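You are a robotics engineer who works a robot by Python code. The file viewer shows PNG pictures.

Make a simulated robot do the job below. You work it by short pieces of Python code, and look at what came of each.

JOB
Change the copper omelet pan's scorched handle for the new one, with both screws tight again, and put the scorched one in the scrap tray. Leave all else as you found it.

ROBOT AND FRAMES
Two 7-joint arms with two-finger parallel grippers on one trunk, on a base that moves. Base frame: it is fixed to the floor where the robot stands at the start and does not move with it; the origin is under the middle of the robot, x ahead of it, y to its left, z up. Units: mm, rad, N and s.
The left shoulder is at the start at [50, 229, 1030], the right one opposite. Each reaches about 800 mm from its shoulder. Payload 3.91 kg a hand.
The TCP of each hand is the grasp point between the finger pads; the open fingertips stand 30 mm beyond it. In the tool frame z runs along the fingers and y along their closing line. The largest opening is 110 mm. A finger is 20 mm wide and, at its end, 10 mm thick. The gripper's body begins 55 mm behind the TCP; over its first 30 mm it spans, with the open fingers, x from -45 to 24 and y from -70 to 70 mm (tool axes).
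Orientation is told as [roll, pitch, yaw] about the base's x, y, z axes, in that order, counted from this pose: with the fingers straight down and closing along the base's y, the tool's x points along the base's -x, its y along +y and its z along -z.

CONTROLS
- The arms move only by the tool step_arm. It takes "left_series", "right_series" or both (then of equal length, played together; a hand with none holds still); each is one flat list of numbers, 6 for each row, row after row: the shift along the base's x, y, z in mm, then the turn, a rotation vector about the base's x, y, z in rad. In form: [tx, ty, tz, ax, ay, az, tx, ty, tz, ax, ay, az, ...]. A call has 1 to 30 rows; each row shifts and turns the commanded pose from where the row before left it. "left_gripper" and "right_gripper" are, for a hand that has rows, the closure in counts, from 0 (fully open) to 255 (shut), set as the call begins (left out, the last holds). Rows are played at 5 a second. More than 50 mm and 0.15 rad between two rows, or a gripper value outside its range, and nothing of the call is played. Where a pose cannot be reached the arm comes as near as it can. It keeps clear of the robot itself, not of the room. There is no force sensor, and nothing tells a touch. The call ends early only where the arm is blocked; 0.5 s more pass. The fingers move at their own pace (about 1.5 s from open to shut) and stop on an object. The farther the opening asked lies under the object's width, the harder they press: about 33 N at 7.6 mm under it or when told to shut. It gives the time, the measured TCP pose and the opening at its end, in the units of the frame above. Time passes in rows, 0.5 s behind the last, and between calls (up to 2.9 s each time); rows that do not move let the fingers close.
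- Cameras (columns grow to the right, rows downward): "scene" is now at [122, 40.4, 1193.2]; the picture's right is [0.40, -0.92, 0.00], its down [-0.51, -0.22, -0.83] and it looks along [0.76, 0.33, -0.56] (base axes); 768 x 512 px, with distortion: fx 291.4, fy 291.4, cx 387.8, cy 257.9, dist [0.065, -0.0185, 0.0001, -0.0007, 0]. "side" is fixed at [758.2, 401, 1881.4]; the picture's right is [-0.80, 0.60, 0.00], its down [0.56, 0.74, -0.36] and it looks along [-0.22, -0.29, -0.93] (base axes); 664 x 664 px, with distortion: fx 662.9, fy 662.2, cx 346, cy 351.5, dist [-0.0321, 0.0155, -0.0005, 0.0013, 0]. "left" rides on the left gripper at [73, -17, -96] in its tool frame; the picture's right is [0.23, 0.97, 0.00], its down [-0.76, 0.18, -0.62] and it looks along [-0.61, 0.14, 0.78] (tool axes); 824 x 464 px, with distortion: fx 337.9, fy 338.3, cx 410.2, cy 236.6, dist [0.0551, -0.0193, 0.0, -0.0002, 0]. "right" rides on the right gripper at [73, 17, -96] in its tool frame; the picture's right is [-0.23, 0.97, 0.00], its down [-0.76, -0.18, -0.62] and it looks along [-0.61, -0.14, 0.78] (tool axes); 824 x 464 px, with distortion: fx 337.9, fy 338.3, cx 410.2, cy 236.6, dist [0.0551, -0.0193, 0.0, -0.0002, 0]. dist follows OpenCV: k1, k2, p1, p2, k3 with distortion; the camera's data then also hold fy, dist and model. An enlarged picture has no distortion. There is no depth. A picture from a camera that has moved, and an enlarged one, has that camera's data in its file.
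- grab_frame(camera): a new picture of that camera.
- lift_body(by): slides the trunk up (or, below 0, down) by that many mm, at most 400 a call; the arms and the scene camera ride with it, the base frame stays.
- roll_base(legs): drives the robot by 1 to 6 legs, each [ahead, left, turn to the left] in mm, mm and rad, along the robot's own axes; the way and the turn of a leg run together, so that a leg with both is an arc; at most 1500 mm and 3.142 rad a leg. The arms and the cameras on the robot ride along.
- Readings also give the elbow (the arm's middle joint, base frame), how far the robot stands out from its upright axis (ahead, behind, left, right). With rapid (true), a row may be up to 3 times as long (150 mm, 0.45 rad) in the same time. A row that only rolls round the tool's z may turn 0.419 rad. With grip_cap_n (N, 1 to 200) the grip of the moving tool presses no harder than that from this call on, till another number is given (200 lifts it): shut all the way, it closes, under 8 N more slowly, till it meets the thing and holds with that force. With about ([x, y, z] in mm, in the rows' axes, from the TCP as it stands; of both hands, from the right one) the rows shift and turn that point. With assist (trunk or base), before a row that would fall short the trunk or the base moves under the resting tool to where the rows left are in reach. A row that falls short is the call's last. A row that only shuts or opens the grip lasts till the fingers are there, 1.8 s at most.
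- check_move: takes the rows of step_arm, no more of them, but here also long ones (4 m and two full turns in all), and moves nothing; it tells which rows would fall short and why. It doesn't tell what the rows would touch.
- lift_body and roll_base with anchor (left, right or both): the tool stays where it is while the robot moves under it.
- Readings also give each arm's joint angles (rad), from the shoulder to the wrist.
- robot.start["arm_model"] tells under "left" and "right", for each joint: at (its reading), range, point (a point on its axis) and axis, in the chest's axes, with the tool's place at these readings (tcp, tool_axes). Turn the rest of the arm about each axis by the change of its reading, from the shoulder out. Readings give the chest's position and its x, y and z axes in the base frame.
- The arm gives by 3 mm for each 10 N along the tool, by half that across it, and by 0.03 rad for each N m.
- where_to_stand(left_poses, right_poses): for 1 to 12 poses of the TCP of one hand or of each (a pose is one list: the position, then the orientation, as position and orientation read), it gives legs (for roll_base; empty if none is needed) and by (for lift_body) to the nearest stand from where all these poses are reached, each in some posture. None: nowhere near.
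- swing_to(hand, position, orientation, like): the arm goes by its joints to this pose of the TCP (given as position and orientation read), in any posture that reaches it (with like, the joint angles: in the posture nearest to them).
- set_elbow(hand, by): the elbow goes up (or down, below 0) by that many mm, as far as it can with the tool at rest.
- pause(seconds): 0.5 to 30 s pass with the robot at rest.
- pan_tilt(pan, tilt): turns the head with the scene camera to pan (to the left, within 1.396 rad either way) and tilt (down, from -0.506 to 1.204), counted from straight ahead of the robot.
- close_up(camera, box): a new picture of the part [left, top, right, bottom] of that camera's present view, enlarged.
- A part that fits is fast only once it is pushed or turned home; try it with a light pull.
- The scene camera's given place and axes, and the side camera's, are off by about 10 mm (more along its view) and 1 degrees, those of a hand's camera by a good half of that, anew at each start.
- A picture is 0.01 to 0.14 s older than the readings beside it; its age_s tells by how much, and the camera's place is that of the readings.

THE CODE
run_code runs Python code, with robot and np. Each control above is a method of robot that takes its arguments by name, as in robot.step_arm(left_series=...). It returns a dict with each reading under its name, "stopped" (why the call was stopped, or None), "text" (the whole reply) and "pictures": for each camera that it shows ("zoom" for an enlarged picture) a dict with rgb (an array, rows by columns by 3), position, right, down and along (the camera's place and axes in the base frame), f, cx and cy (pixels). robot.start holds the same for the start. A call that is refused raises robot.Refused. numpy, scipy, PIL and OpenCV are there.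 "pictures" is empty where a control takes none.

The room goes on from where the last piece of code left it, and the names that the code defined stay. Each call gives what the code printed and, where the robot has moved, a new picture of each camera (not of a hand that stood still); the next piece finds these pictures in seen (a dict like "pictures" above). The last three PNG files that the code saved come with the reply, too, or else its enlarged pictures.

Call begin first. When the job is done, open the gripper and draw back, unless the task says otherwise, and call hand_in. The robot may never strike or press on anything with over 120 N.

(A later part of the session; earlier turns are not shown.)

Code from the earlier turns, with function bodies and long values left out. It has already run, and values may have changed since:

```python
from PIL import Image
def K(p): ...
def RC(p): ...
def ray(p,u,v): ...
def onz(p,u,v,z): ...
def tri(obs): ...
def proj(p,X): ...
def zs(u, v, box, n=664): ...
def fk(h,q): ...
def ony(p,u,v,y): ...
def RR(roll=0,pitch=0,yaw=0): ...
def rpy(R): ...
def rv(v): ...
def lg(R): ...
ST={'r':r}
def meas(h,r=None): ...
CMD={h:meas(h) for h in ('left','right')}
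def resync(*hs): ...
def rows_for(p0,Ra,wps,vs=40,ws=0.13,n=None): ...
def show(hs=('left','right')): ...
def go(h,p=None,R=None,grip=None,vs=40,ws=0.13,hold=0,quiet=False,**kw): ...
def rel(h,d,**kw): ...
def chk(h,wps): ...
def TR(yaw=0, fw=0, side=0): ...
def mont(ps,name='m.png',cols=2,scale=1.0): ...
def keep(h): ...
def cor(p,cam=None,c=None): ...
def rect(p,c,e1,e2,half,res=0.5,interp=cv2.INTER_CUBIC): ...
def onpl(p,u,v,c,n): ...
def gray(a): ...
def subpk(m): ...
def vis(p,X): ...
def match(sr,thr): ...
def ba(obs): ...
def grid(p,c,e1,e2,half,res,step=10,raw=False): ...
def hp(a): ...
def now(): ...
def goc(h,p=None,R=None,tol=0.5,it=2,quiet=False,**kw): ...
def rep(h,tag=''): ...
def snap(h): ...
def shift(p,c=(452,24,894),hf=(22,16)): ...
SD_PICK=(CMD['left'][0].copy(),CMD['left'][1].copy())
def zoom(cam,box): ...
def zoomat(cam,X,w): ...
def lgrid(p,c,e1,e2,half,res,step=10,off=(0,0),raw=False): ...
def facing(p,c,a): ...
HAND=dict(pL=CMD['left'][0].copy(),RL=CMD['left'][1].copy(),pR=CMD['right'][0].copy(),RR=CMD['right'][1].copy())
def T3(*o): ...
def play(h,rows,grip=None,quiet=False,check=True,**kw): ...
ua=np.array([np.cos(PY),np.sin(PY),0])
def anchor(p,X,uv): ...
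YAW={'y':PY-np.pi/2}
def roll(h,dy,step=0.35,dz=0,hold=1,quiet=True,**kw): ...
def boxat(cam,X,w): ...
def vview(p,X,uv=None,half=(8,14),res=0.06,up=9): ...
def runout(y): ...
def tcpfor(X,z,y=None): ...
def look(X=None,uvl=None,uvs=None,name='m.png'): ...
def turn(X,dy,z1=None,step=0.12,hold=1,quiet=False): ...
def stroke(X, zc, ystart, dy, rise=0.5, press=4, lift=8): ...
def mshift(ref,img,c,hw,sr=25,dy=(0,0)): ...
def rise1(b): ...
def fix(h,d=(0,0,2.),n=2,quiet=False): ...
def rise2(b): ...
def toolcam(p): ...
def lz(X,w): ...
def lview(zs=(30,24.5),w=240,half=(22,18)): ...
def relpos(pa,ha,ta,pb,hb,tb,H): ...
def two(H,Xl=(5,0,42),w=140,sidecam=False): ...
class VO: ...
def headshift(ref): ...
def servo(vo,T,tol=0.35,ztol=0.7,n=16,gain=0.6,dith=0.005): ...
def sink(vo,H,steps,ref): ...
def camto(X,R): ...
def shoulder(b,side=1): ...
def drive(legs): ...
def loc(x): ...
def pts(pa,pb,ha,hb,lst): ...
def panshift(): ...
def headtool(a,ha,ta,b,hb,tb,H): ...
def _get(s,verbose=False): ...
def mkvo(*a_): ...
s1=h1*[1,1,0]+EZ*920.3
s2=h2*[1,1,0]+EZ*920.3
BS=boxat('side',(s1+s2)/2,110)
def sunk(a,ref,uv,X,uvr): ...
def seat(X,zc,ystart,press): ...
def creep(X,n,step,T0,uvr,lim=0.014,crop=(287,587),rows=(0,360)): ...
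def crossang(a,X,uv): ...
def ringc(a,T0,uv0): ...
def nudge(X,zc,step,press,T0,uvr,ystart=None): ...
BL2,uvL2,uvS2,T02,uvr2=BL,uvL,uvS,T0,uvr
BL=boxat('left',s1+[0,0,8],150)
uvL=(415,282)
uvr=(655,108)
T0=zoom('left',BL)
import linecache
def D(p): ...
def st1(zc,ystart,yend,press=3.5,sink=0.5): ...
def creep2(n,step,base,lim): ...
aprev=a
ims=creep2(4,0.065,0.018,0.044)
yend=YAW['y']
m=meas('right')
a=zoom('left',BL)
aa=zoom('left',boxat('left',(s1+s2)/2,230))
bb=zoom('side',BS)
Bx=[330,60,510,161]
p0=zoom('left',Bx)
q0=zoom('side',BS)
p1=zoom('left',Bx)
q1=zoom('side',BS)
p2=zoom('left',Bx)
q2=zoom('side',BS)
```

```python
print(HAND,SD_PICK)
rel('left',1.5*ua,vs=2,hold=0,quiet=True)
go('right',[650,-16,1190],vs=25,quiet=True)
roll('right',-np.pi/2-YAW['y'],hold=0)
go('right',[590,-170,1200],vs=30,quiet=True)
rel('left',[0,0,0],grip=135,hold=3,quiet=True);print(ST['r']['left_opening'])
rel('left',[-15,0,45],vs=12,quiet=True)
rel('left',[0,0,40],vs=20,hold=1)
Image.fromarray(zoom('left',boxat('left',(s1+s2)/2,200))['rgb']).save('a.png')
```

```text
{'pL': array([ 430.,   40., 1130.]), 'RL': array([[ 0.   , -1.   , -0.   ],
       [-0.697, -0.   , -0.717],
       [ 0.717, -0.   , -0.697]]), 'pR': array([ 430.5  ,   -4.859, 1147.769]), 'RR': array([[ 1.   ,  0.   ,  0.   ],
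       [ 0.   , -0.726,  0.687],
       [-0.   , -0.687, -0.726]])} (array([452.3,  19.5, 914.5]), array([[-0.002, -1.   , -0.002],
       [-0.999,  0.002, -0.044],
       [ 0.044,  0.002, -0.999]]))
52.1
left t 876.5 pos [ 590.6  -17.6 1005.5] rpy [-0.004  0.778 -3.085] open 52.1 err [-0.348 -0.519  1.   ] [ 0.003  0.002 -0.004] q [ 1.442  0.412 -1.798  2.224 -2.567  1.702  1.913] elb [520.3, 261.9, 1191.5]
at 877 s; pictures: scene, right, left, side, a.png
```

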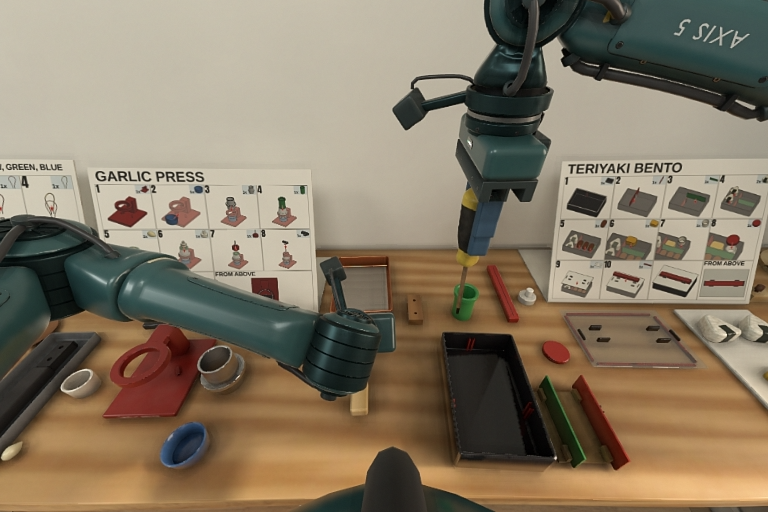

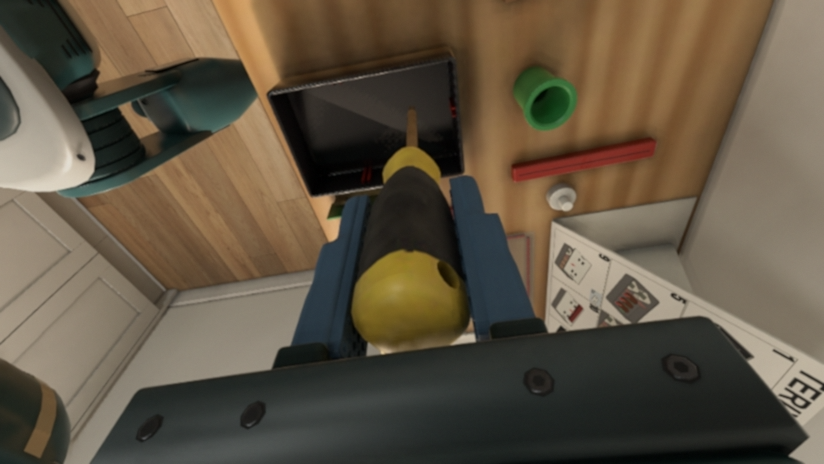

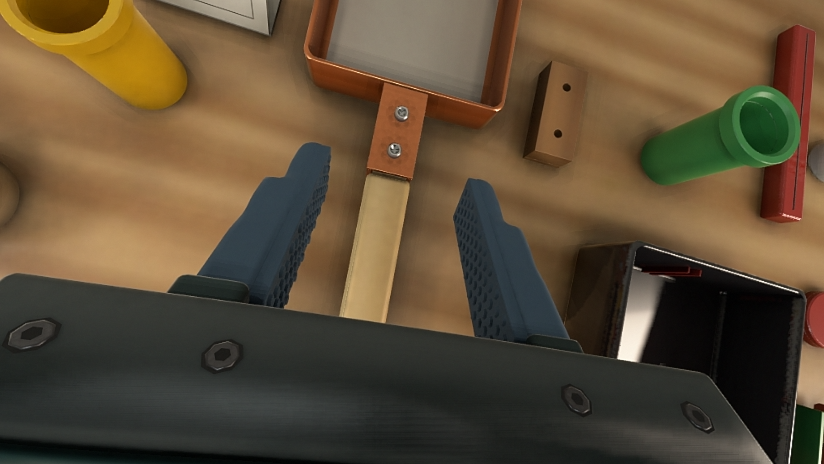

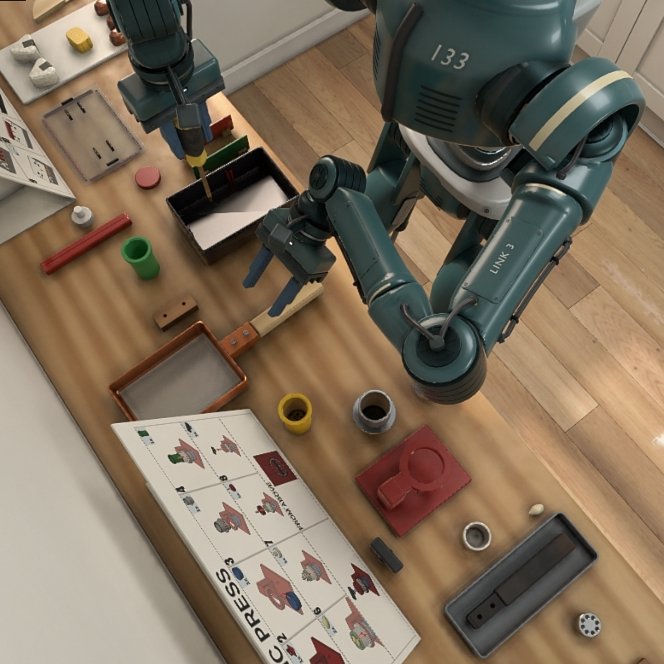

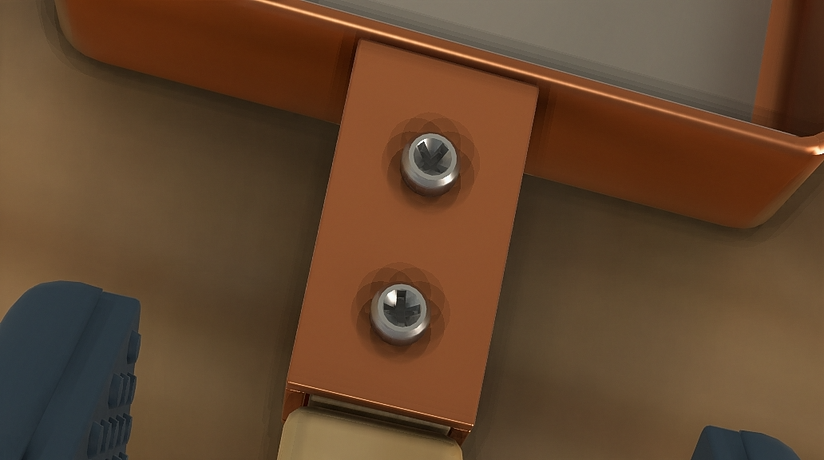

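```python
ks=sorted([k for k in linecache.cache if k.startswith('code')],key=lambda s:int(s[4:]))
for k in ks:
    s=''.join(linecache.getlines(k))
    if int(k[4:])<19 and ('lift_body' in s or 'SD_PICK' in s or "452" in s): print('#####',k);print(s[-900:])
chk('left',[(np.array([620,20,1130.]),None),(np.array([620,200,1190.]),TR(np.pi,0.3,0))])
rel('left',[20,30,120],vs=30,quiet=True)
go('left',[620,200,1190],TR(np.pi,0.3,0),vs=35,hold=1)
r=drive([[-180,69.5,0.004]])
show(('left','right'))
```

```text
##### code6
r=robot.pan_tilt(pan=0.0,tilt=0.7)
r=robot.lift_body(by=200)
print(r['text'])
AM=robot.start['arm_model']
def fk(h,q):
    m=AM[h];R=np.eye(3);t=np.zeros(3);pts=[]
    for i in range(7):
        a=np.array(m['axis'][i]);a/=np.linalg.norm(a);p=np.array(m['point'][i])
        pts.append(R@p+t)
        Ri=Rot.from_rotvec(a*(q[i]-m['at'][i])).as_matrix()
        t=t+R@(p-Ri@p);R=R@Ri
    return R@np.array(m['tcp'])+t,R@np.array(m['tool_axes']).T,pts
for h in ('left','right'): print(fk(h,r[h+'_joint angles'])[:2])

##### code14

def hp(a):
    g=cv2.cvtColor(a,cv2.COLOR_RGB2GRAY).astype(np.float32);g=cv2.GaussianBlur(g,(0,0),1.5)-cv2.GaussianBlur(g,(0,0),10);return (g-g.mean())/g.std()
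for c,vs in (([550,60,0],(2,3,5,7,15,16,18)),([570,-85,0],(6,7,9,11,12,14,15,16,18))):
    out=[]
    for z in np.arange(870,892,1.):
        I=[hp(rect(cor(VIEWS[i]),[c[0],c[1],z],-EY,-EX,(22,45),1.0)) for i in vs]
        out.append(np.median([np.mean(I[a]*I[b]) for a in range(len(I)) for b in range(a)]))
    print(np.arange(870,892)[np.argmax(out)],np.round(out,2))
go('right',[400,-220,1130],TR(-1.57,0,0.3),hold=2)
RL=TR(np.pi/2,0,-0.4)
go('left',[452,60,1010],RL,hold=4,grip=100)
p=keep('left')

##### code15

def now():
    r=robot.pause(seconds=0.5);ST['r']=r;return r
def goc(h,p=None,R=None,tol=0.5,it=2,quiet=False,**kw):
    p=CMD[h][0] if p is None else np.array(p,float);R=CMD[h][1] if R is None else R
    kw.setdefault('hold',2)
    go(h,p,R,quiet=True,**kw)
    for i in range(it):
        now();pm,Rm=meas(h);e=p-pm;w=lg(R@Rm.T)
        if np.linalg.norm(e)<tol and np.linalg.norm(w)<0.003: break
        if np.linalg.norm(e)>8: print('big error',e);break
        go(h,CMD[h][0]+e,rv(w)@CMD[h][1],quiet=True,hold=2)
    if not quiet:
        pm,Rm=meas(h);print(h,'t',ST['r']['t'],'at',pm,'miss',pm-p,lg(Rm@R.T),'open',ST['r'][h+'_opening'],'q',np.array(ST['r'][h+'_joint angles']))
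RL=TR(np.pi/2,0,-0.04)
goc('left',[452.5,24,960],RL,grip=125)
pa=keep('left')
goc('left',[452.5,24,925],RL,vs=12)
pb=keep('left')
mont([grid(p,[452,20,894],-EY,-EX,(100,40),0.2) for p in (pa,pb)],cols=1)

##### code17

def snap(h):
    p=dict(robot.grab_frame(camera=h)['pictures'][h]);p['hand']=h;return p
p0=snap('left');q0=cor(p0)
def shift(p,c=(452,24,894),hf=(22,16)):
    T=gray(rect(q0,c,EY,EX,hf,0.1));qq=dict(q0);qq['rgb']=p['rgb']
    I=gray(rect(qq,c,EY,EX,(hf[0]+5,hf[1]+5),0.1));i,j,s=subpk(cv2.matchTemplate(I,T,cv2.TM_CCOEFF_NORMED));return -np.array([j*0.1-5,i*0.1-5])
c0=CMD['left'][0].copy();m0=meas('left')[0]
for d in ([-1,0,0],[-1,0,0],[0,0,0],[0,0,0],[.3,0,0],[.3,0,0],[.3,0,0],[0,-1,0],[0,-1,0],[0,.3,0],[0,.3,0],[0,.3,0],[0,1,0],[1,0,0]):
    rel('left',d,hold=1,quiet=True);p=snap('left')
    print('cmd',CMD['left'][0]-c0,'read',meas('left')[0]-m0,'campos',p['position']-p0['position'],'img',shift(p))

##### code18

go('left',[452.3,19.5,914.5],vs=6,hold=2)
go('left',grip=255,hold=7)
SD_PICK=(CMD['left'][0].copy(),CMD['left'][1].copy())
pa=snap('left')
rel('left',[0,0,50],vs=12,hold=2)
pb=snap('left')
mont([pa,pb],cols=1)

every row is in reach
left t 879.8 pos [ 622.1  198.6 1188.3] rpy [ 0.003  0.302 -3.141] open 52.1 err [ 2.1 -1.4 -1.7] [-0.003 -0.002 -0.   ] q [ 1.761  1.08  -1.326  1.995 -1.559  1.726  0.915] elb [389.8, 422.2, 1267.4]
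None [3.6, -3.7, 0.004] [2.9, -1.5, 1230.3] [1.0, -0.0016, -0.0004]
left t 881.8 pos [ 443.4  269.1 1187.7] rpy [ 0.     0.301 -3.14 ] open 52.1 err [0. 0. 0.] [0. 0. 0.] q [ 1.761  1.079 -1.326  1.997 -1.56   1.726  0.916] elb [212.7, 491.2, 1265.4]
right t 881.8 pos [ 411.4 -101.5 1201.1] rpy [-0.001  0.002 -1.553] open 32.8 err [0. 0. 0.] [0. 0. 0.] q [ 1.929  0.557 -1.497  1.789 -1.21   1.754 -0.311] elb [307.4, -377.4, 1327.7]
at 882 s; pictures: scene, right, left, side
```

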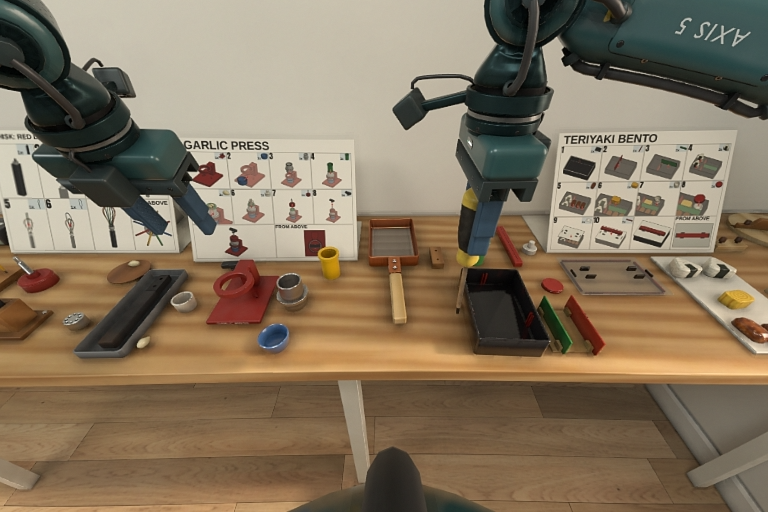

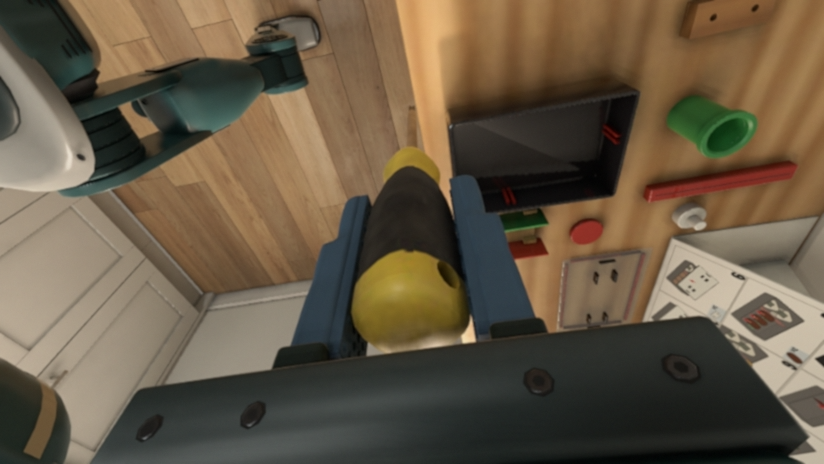

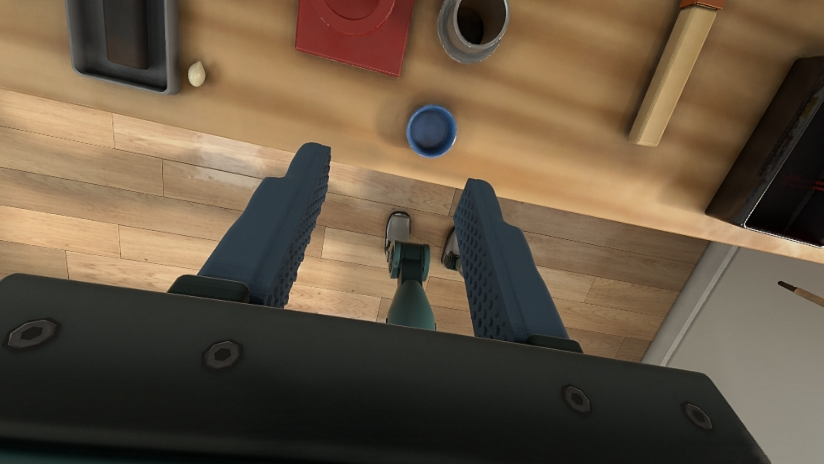

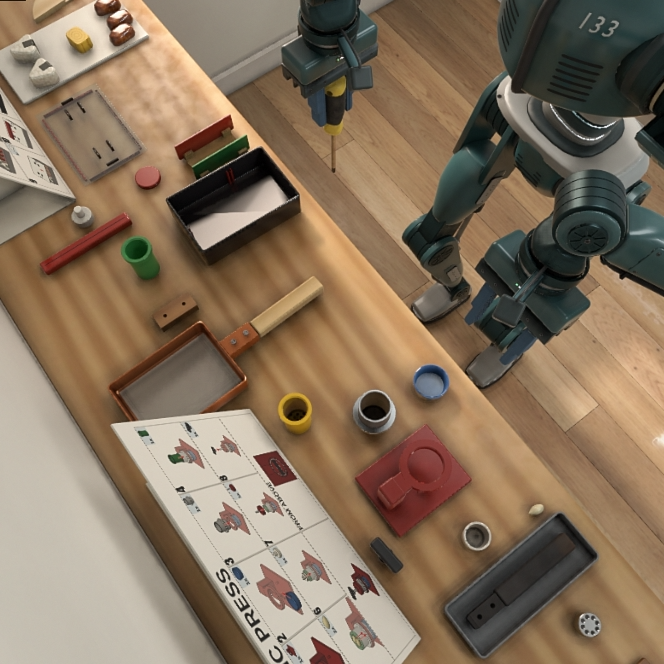

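```python
pL,RLh,pR,RRh=HAND['pL'],HAND['RL'],HAND['pR'],HAND['RR']
preL=pL-RLh[:,2]*150
chk('left',[(preL,RLh),(pL,RLh)])
chk('right',[(pR+[0,-40,30],RRh),(pR,RRh)])
go('right',pR+[0,-60,20],RRh,vs=25,ws=0.1,hold=1)
go('left',preL,RLh,grip=115,vs=25,ws=0.1,hold=1)
```

```text
every row is in reach
every row is in reach
right t 886.0 pos [ 429.9  -65.1 1165.4] rpy [-0.762 -0.004  3.138] open 32.8 err [-0.6   -0.241 -2.369] [ 0.004  0.004 -0.004] q [ 1.726  0.843 -1.532  1.904 -1.021  1.023  0.981] elb [266.8, -449.2, 1267.9]
left t 890.3 pos [ 430.1  150.2 1235.3] rpy [0.006 0.806 1.578] open 60.2 err [0.1   2.597 0.794] [-0.006  0.004  0.003] q [ 1.51   0.981 -1.049  1.824 -0.981  1.395 -0.632] elb [239.5, 476.3, 1232.3]
at 890 s; pictures: scene, right, left, side
```

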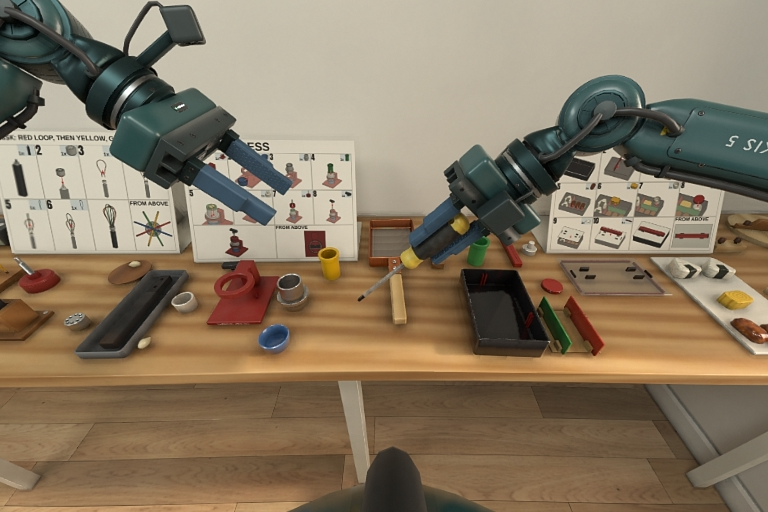

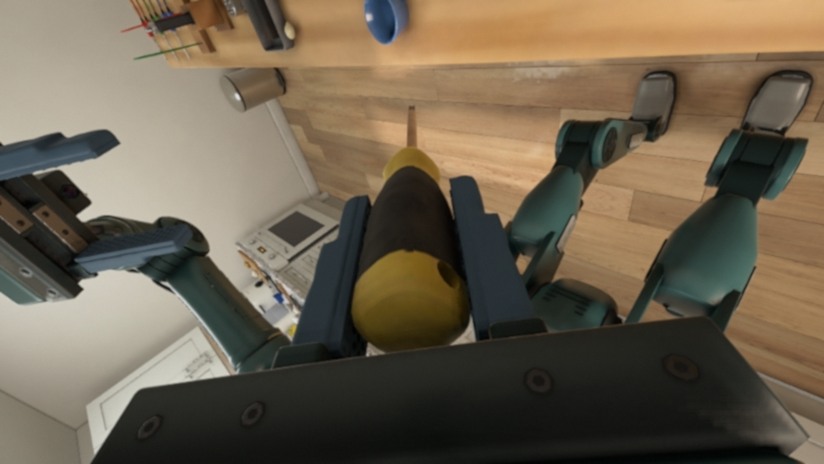

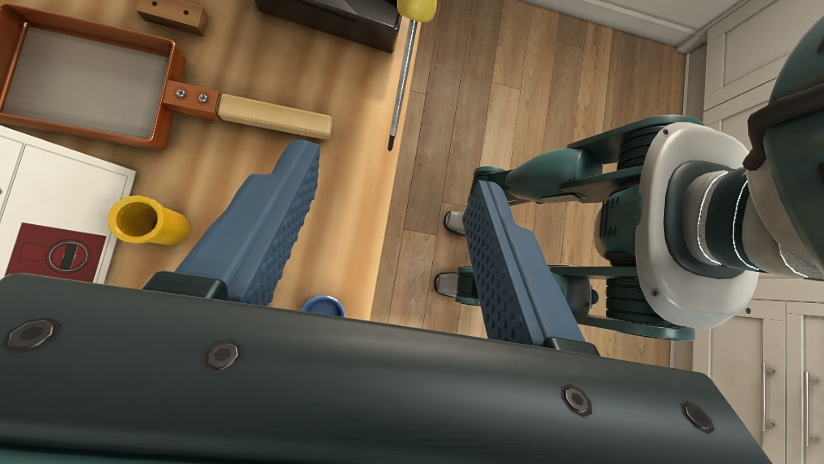

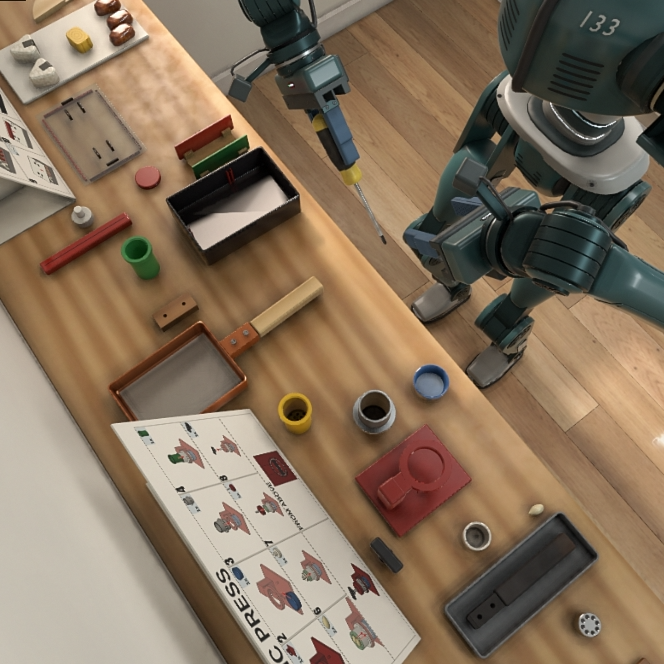

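```python
sh=np.array([40,0,0.])
goc('right',pR+sh,RRh,vs=20)
goc('left',pL+sh-RLh[:,2]*55,RLh,vs=20)
c_sd=pL+sh+RLh[:,2]*19.5;ax=-RLh[:,0]
za=zoomat('scene',c_sd-ax*10,200);zb=zoomat('side',c_sd-ax*10,180)
mont([za,zb],cols=2)
```

```text
right t 894.0 at [ 469.6   -4.6 1147.7] miss [-0.9    0.259 -0.069] [ 0.003 -0.006  0.001] open 32.8 q [ 1.698  0.614 -1.574  1.705 -1.066  0.96   0.974]
left t 898.1 at [ 470.6   79.  1167.8] miss [ 0.6   -0.455 -0.519] [ 0.001  0.001 -0.002] open 60.2 q [ 1.419  0.775 -1.152  1.738 -1.159  1.244 -0.641]
at 898 s; pictures: scene, right, left, side, m.png
```

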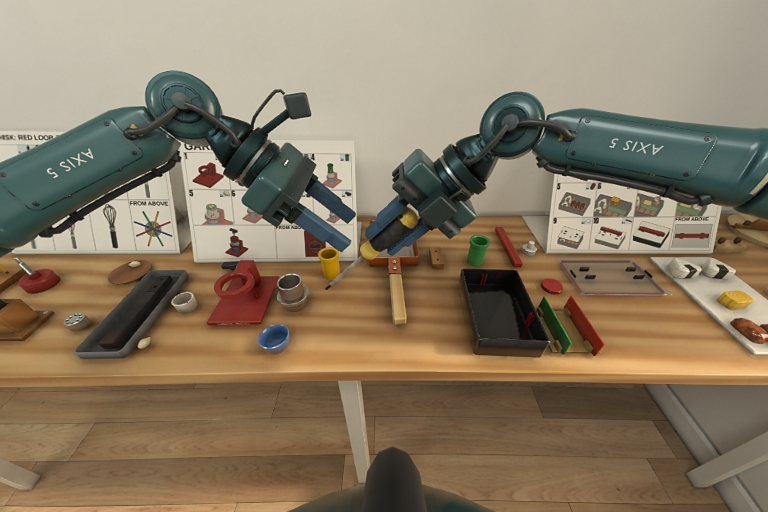

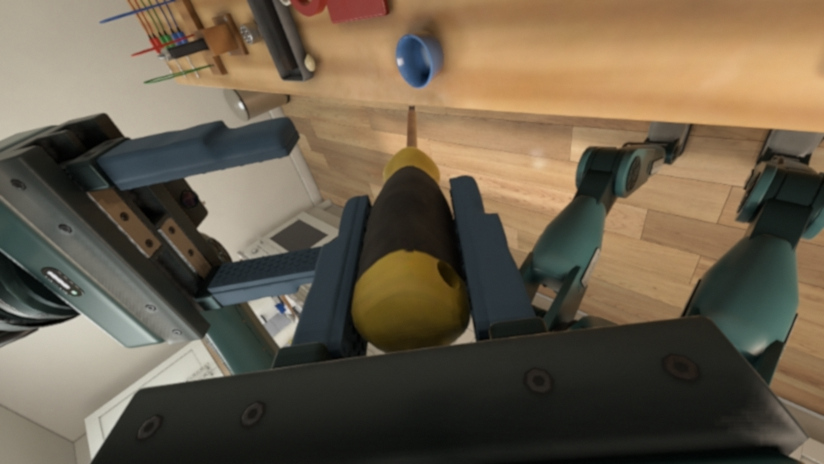

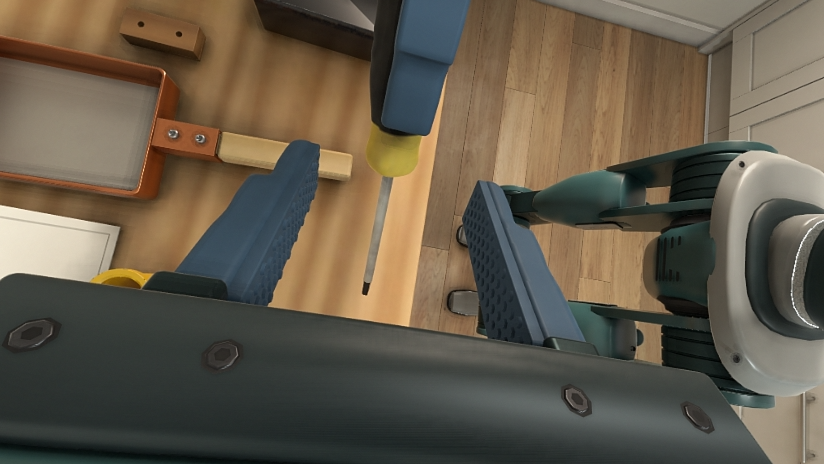

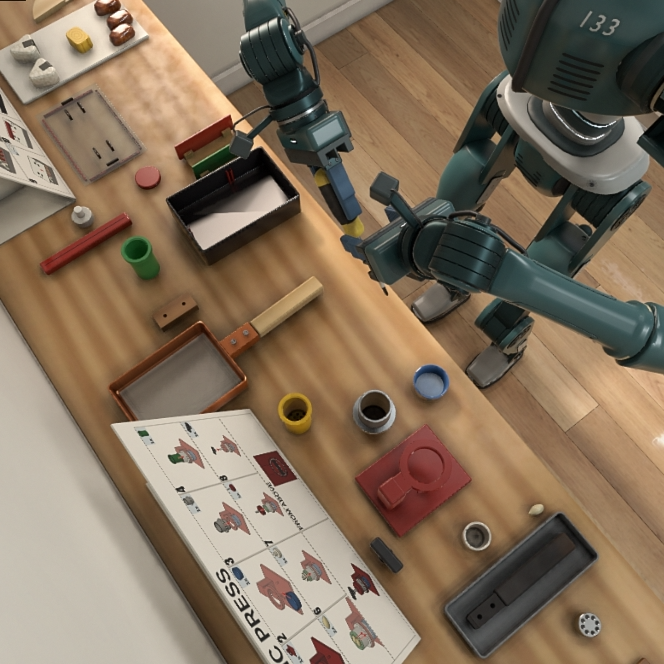

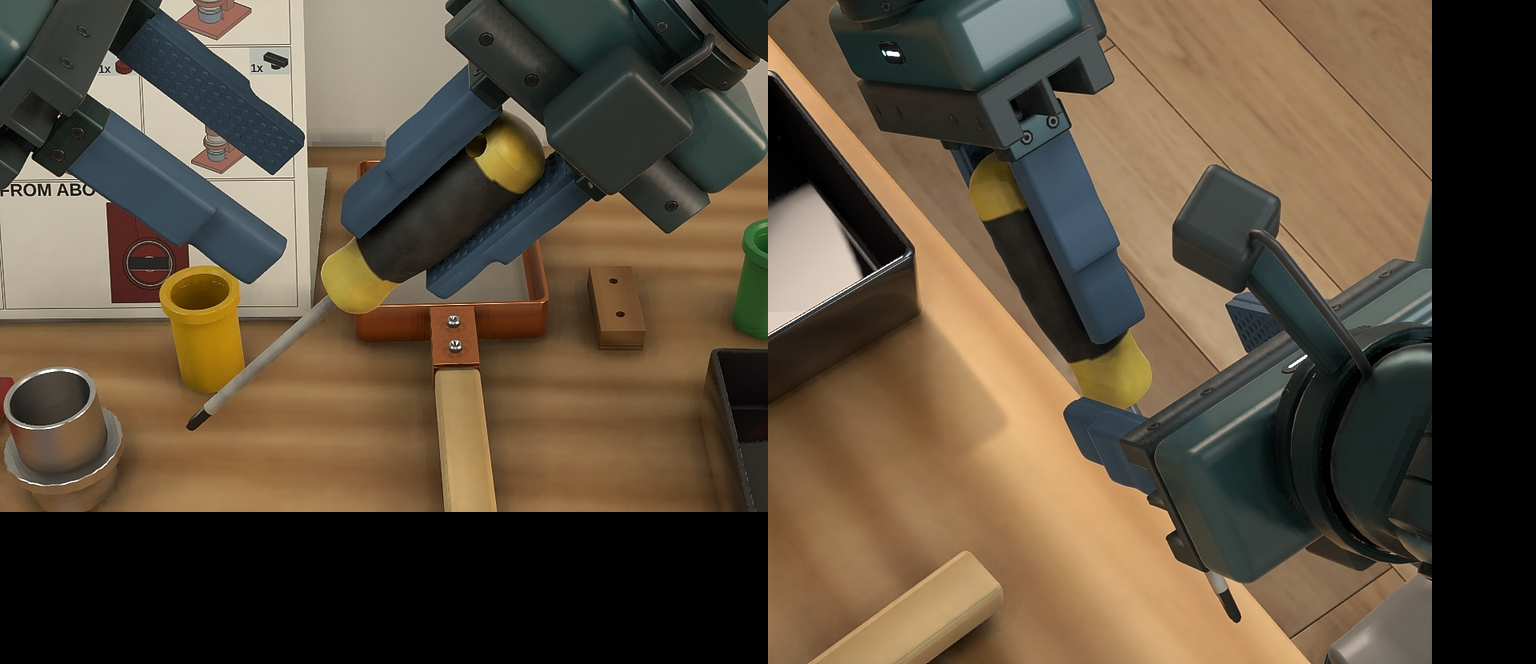

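```python
goc('left',pL+sh+np.array([-0.5,0,0]),RLh,vs=10)
za=zoomat('scene',c_sd-ax*10,160);zb=zoomat('left',c_sd,400)
mont([za,zb],cols=2)
```

```text
left t 902.2 at [ 468.3   40.6 1129.6] miss [-1.2  0.6 -0.4] [-0.003  0.002  0.002] open 60.2 q [ 1.384  0.709 -1.23   1.759 -1.239  1.124 -0.6  ]
at 902 s; pictures: scene, left, side, m.png
```

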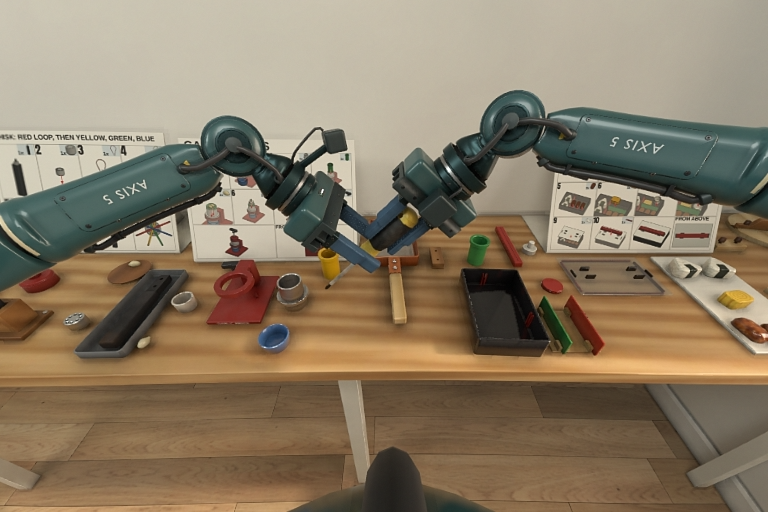

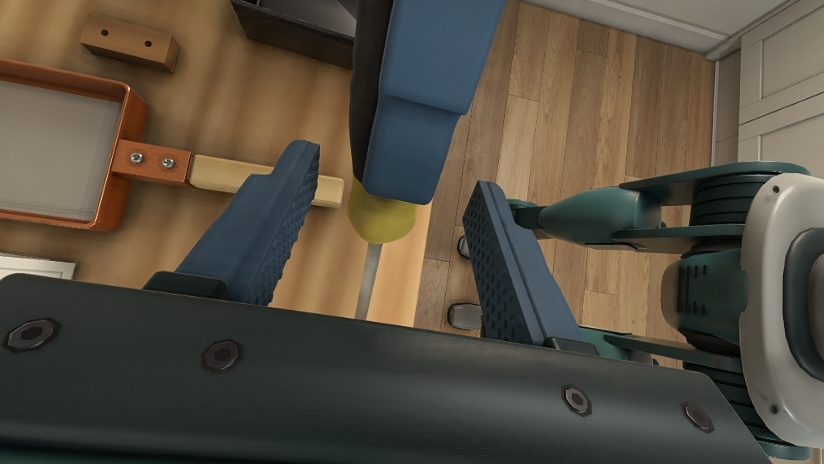

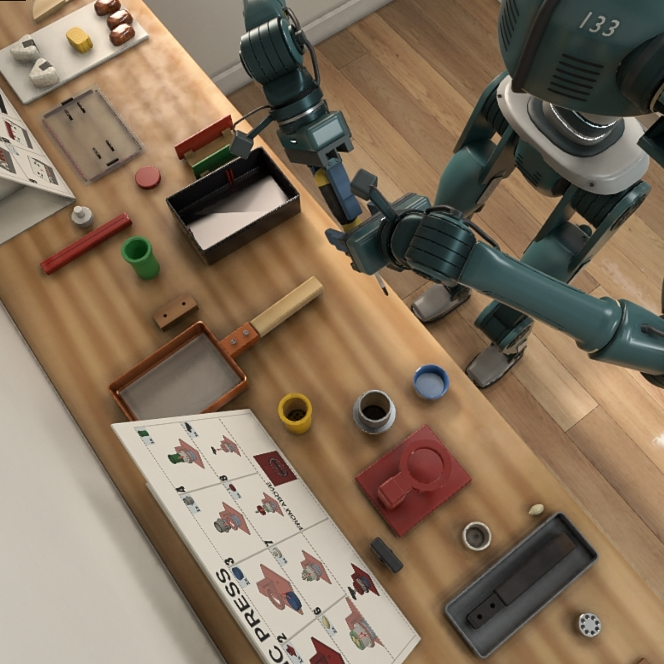

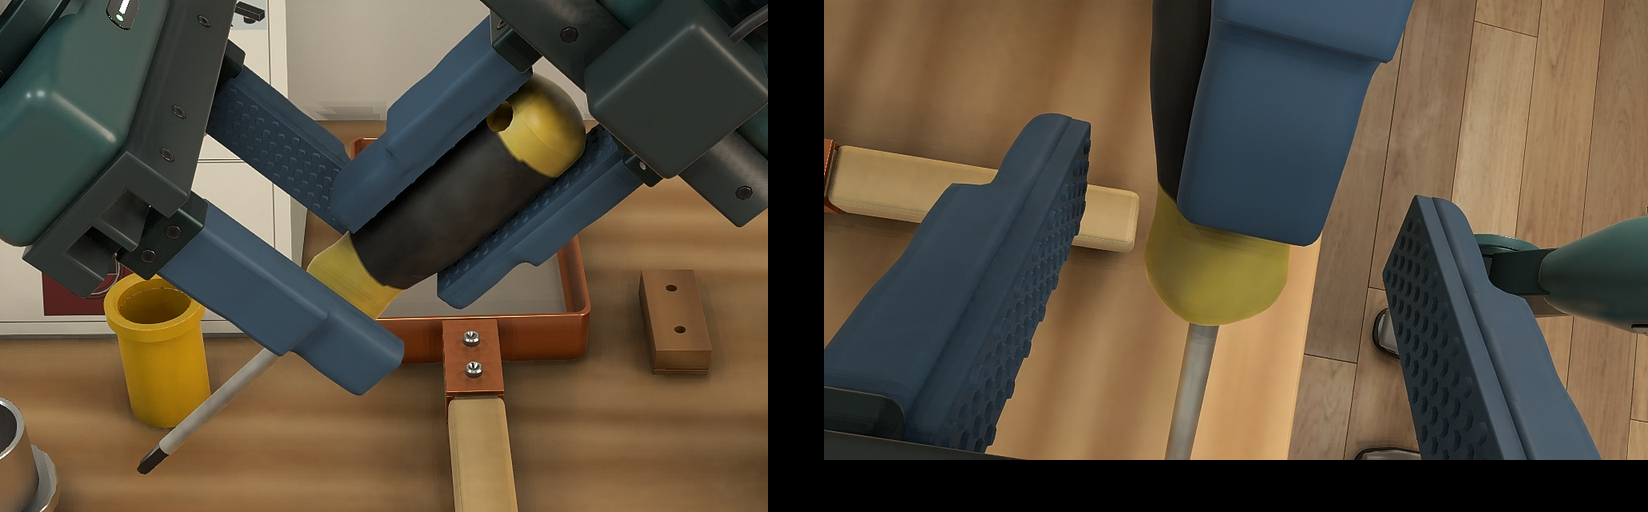

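```python
rel('left',RLh[:,2]*1.5,hold=0,quiet=True)
go('left',grip=255,hold=8);show(('right',))
za=zoomat('scene',c_sd-ax*10,160);zb=zoomat('right',c_sd,400)
mont([za,zb],cols=2)
```

```text
left t 905.2 pos [ 469.6   39.2 1127.9] rpy [0.003 0.805 1.579] open 26.8 err [1.9   2.176 0.045] [-0.007  0.006  0.006] q [ 1.382  0.707 -1.232  1.756 -1.243  1.121 -0.599] elb [296.4, 412.5, 1194.6]
right t 905.2 pos [ 468.6   -4.6 1146.8] rpy [-0.758 -0.001 -3.137] open 32.8 err [-2.8   -0.324 -2.807] [-0.     0.004  0.006] q [ 1.702  0.613 -1.573  1.705 -1.059  0.969  0.976] elb [313.8, -393.1, 1263.6]
at 905 s; pictures: scene, left, side, m.png
```

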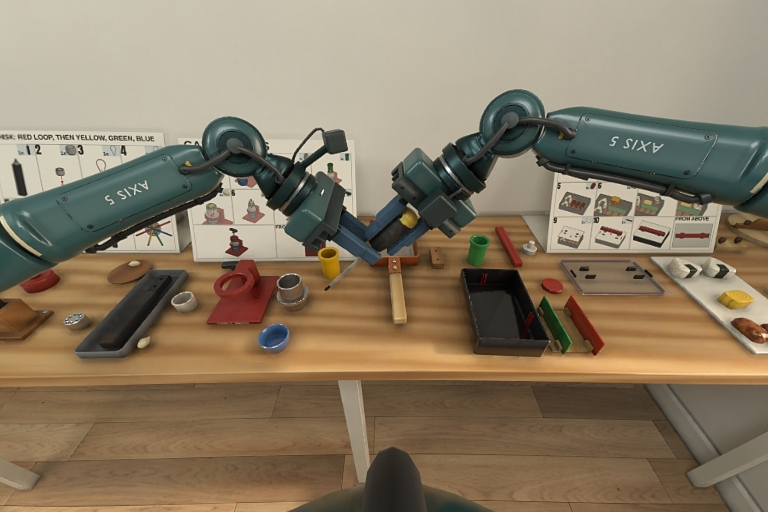

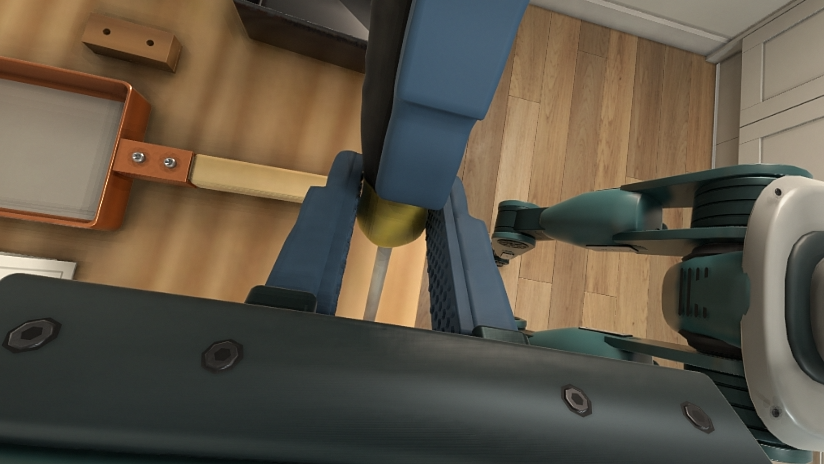

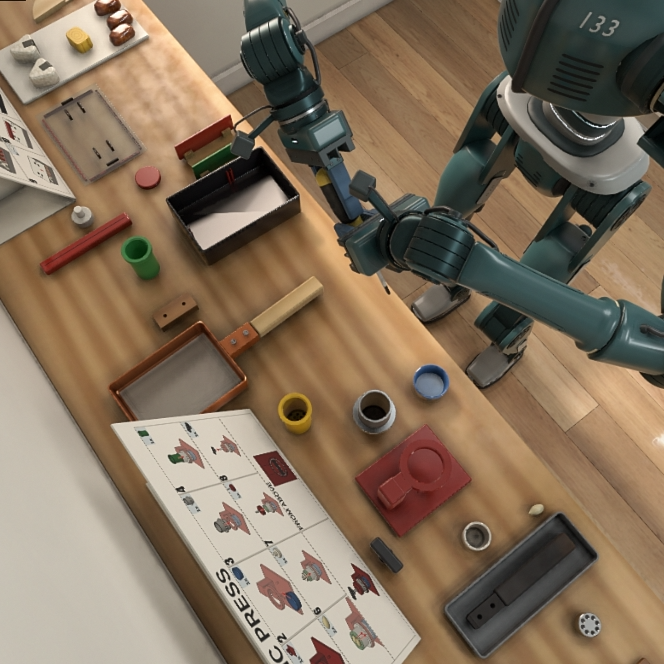

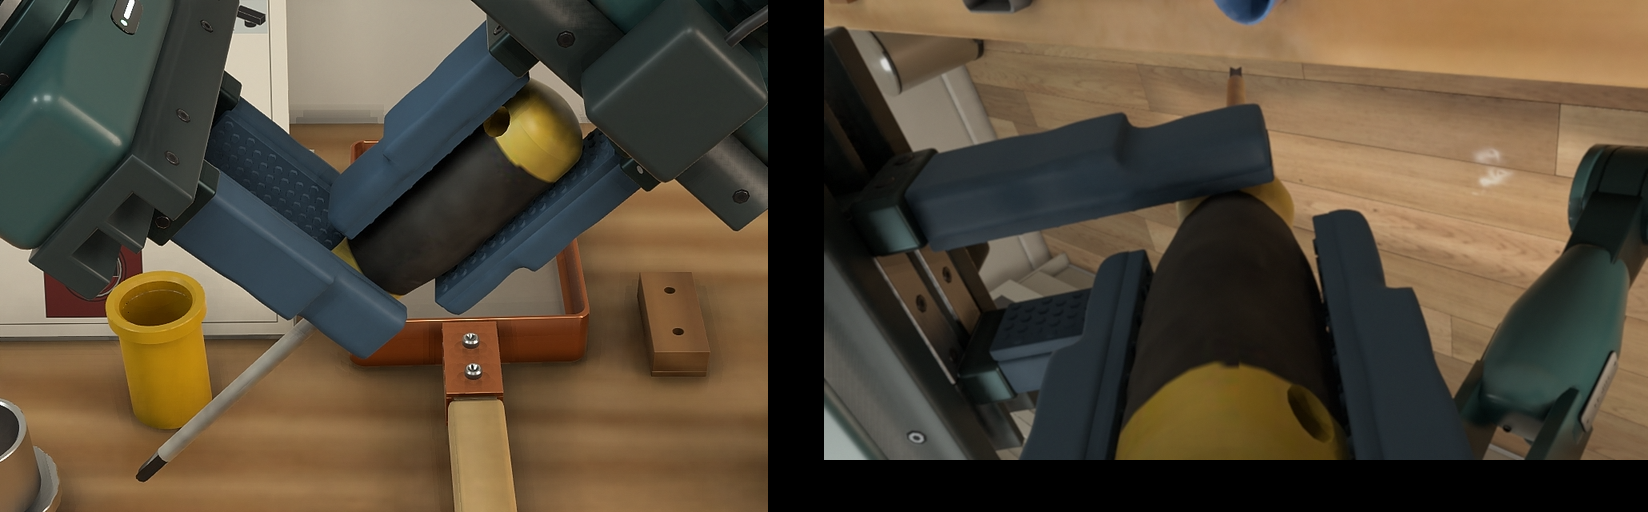

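```python
go('right',grip=160,hold=4,quiet=True);print(ST['r']['left_opening'],ST['r']['right_opening'])
go('right',grip=115,hold=3,quiet=True);print(ST['r']['left_opening'],ST['r']['right_opening'])
za=zoomat('scene',c_sd-ax*10,160)
if ST['r']['left_opening']>18:
    rel('right',-RRh[:,2]*110,vs=15,hold=1)
print(ST['r']['left_opening'])
zb=zoomat('scene',c_sd-ax*10,160)
mont([za,zb],cols=2)
```

```text
26.8 41.1
26.8 59.9
right t 910.3 pos [ 469.1  -81.  1227.9] rpy [-0.758  0.     3.137] open 59.9 err [-2.3   -1.102 -1.59 ] [ 0.     0.003 -0.003] q [ 1.803  0.771 -1.463  1.667 -0.922  1.206  0.904] elb [278.6, -433.8, 1286.5]
26.8
at 910 s; pictures: scene, right, side, m.png
```

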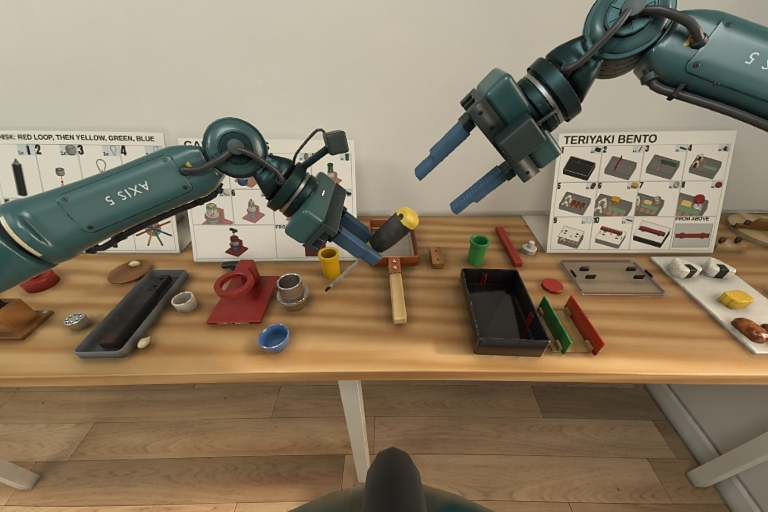

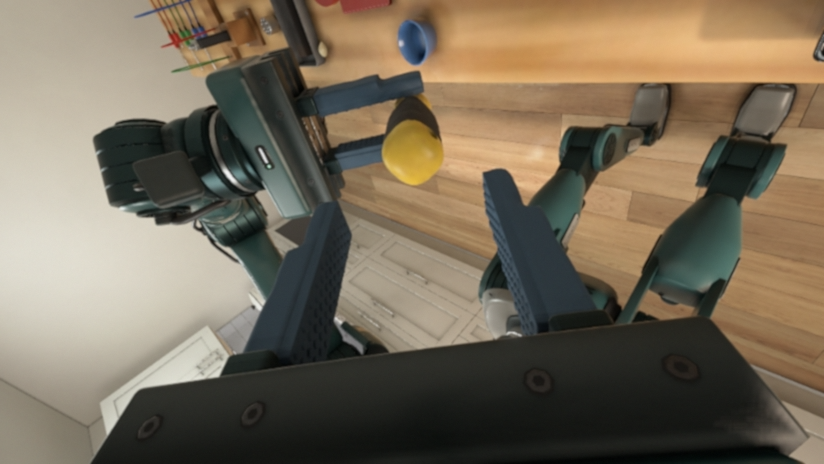

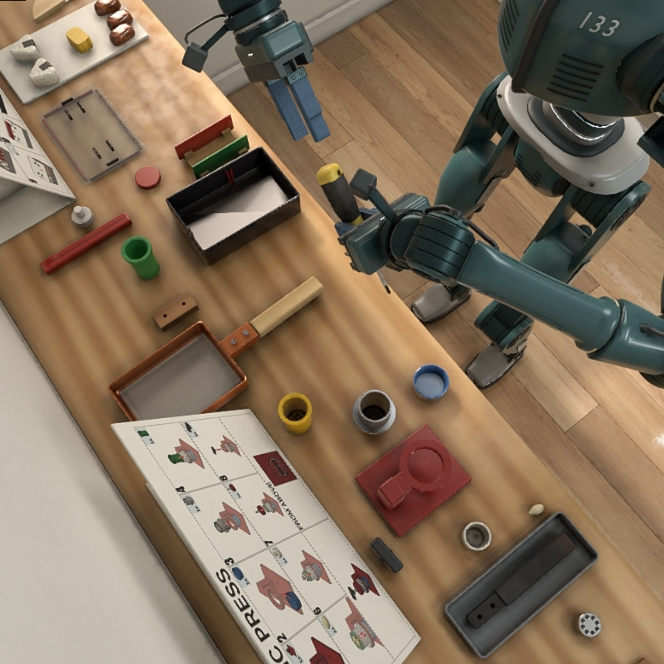

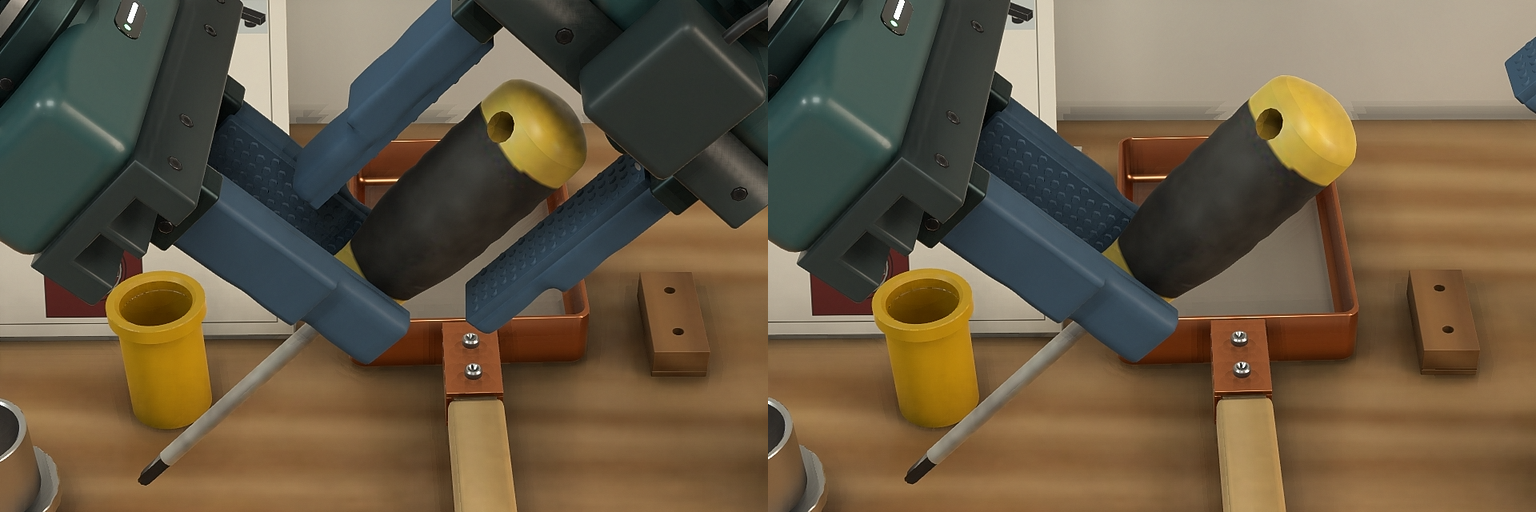

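```python
go('right',[430,-220,1150],TR(-1.57,0,0.3),vs=30,ws=0.12,quiet=True)
RLp=TR(np.pi/2,0,-0.04)
go('left',[455,30,1050],RLp,vs=20,ws=0.08,quiet=True)
goc('left',[452.3,19.5,935],RLp,vs=15)
za=zoomat('scene',[452,35,910],170);zb=zoomat('right',[452,20,910],300)
mont([za,zb],cols=2)
```

```text
left t 920.4 at [449.9  21.8 935.4] miss [-2.4  2.3  0.4] [-0.001 -0.007 -0.006] open 26.7 q [ 1.429  0.321 -1.71   1.588 -1.705  1.347 -0.284]
at 920 s; pictures: scene, right, left, side, m.png
```

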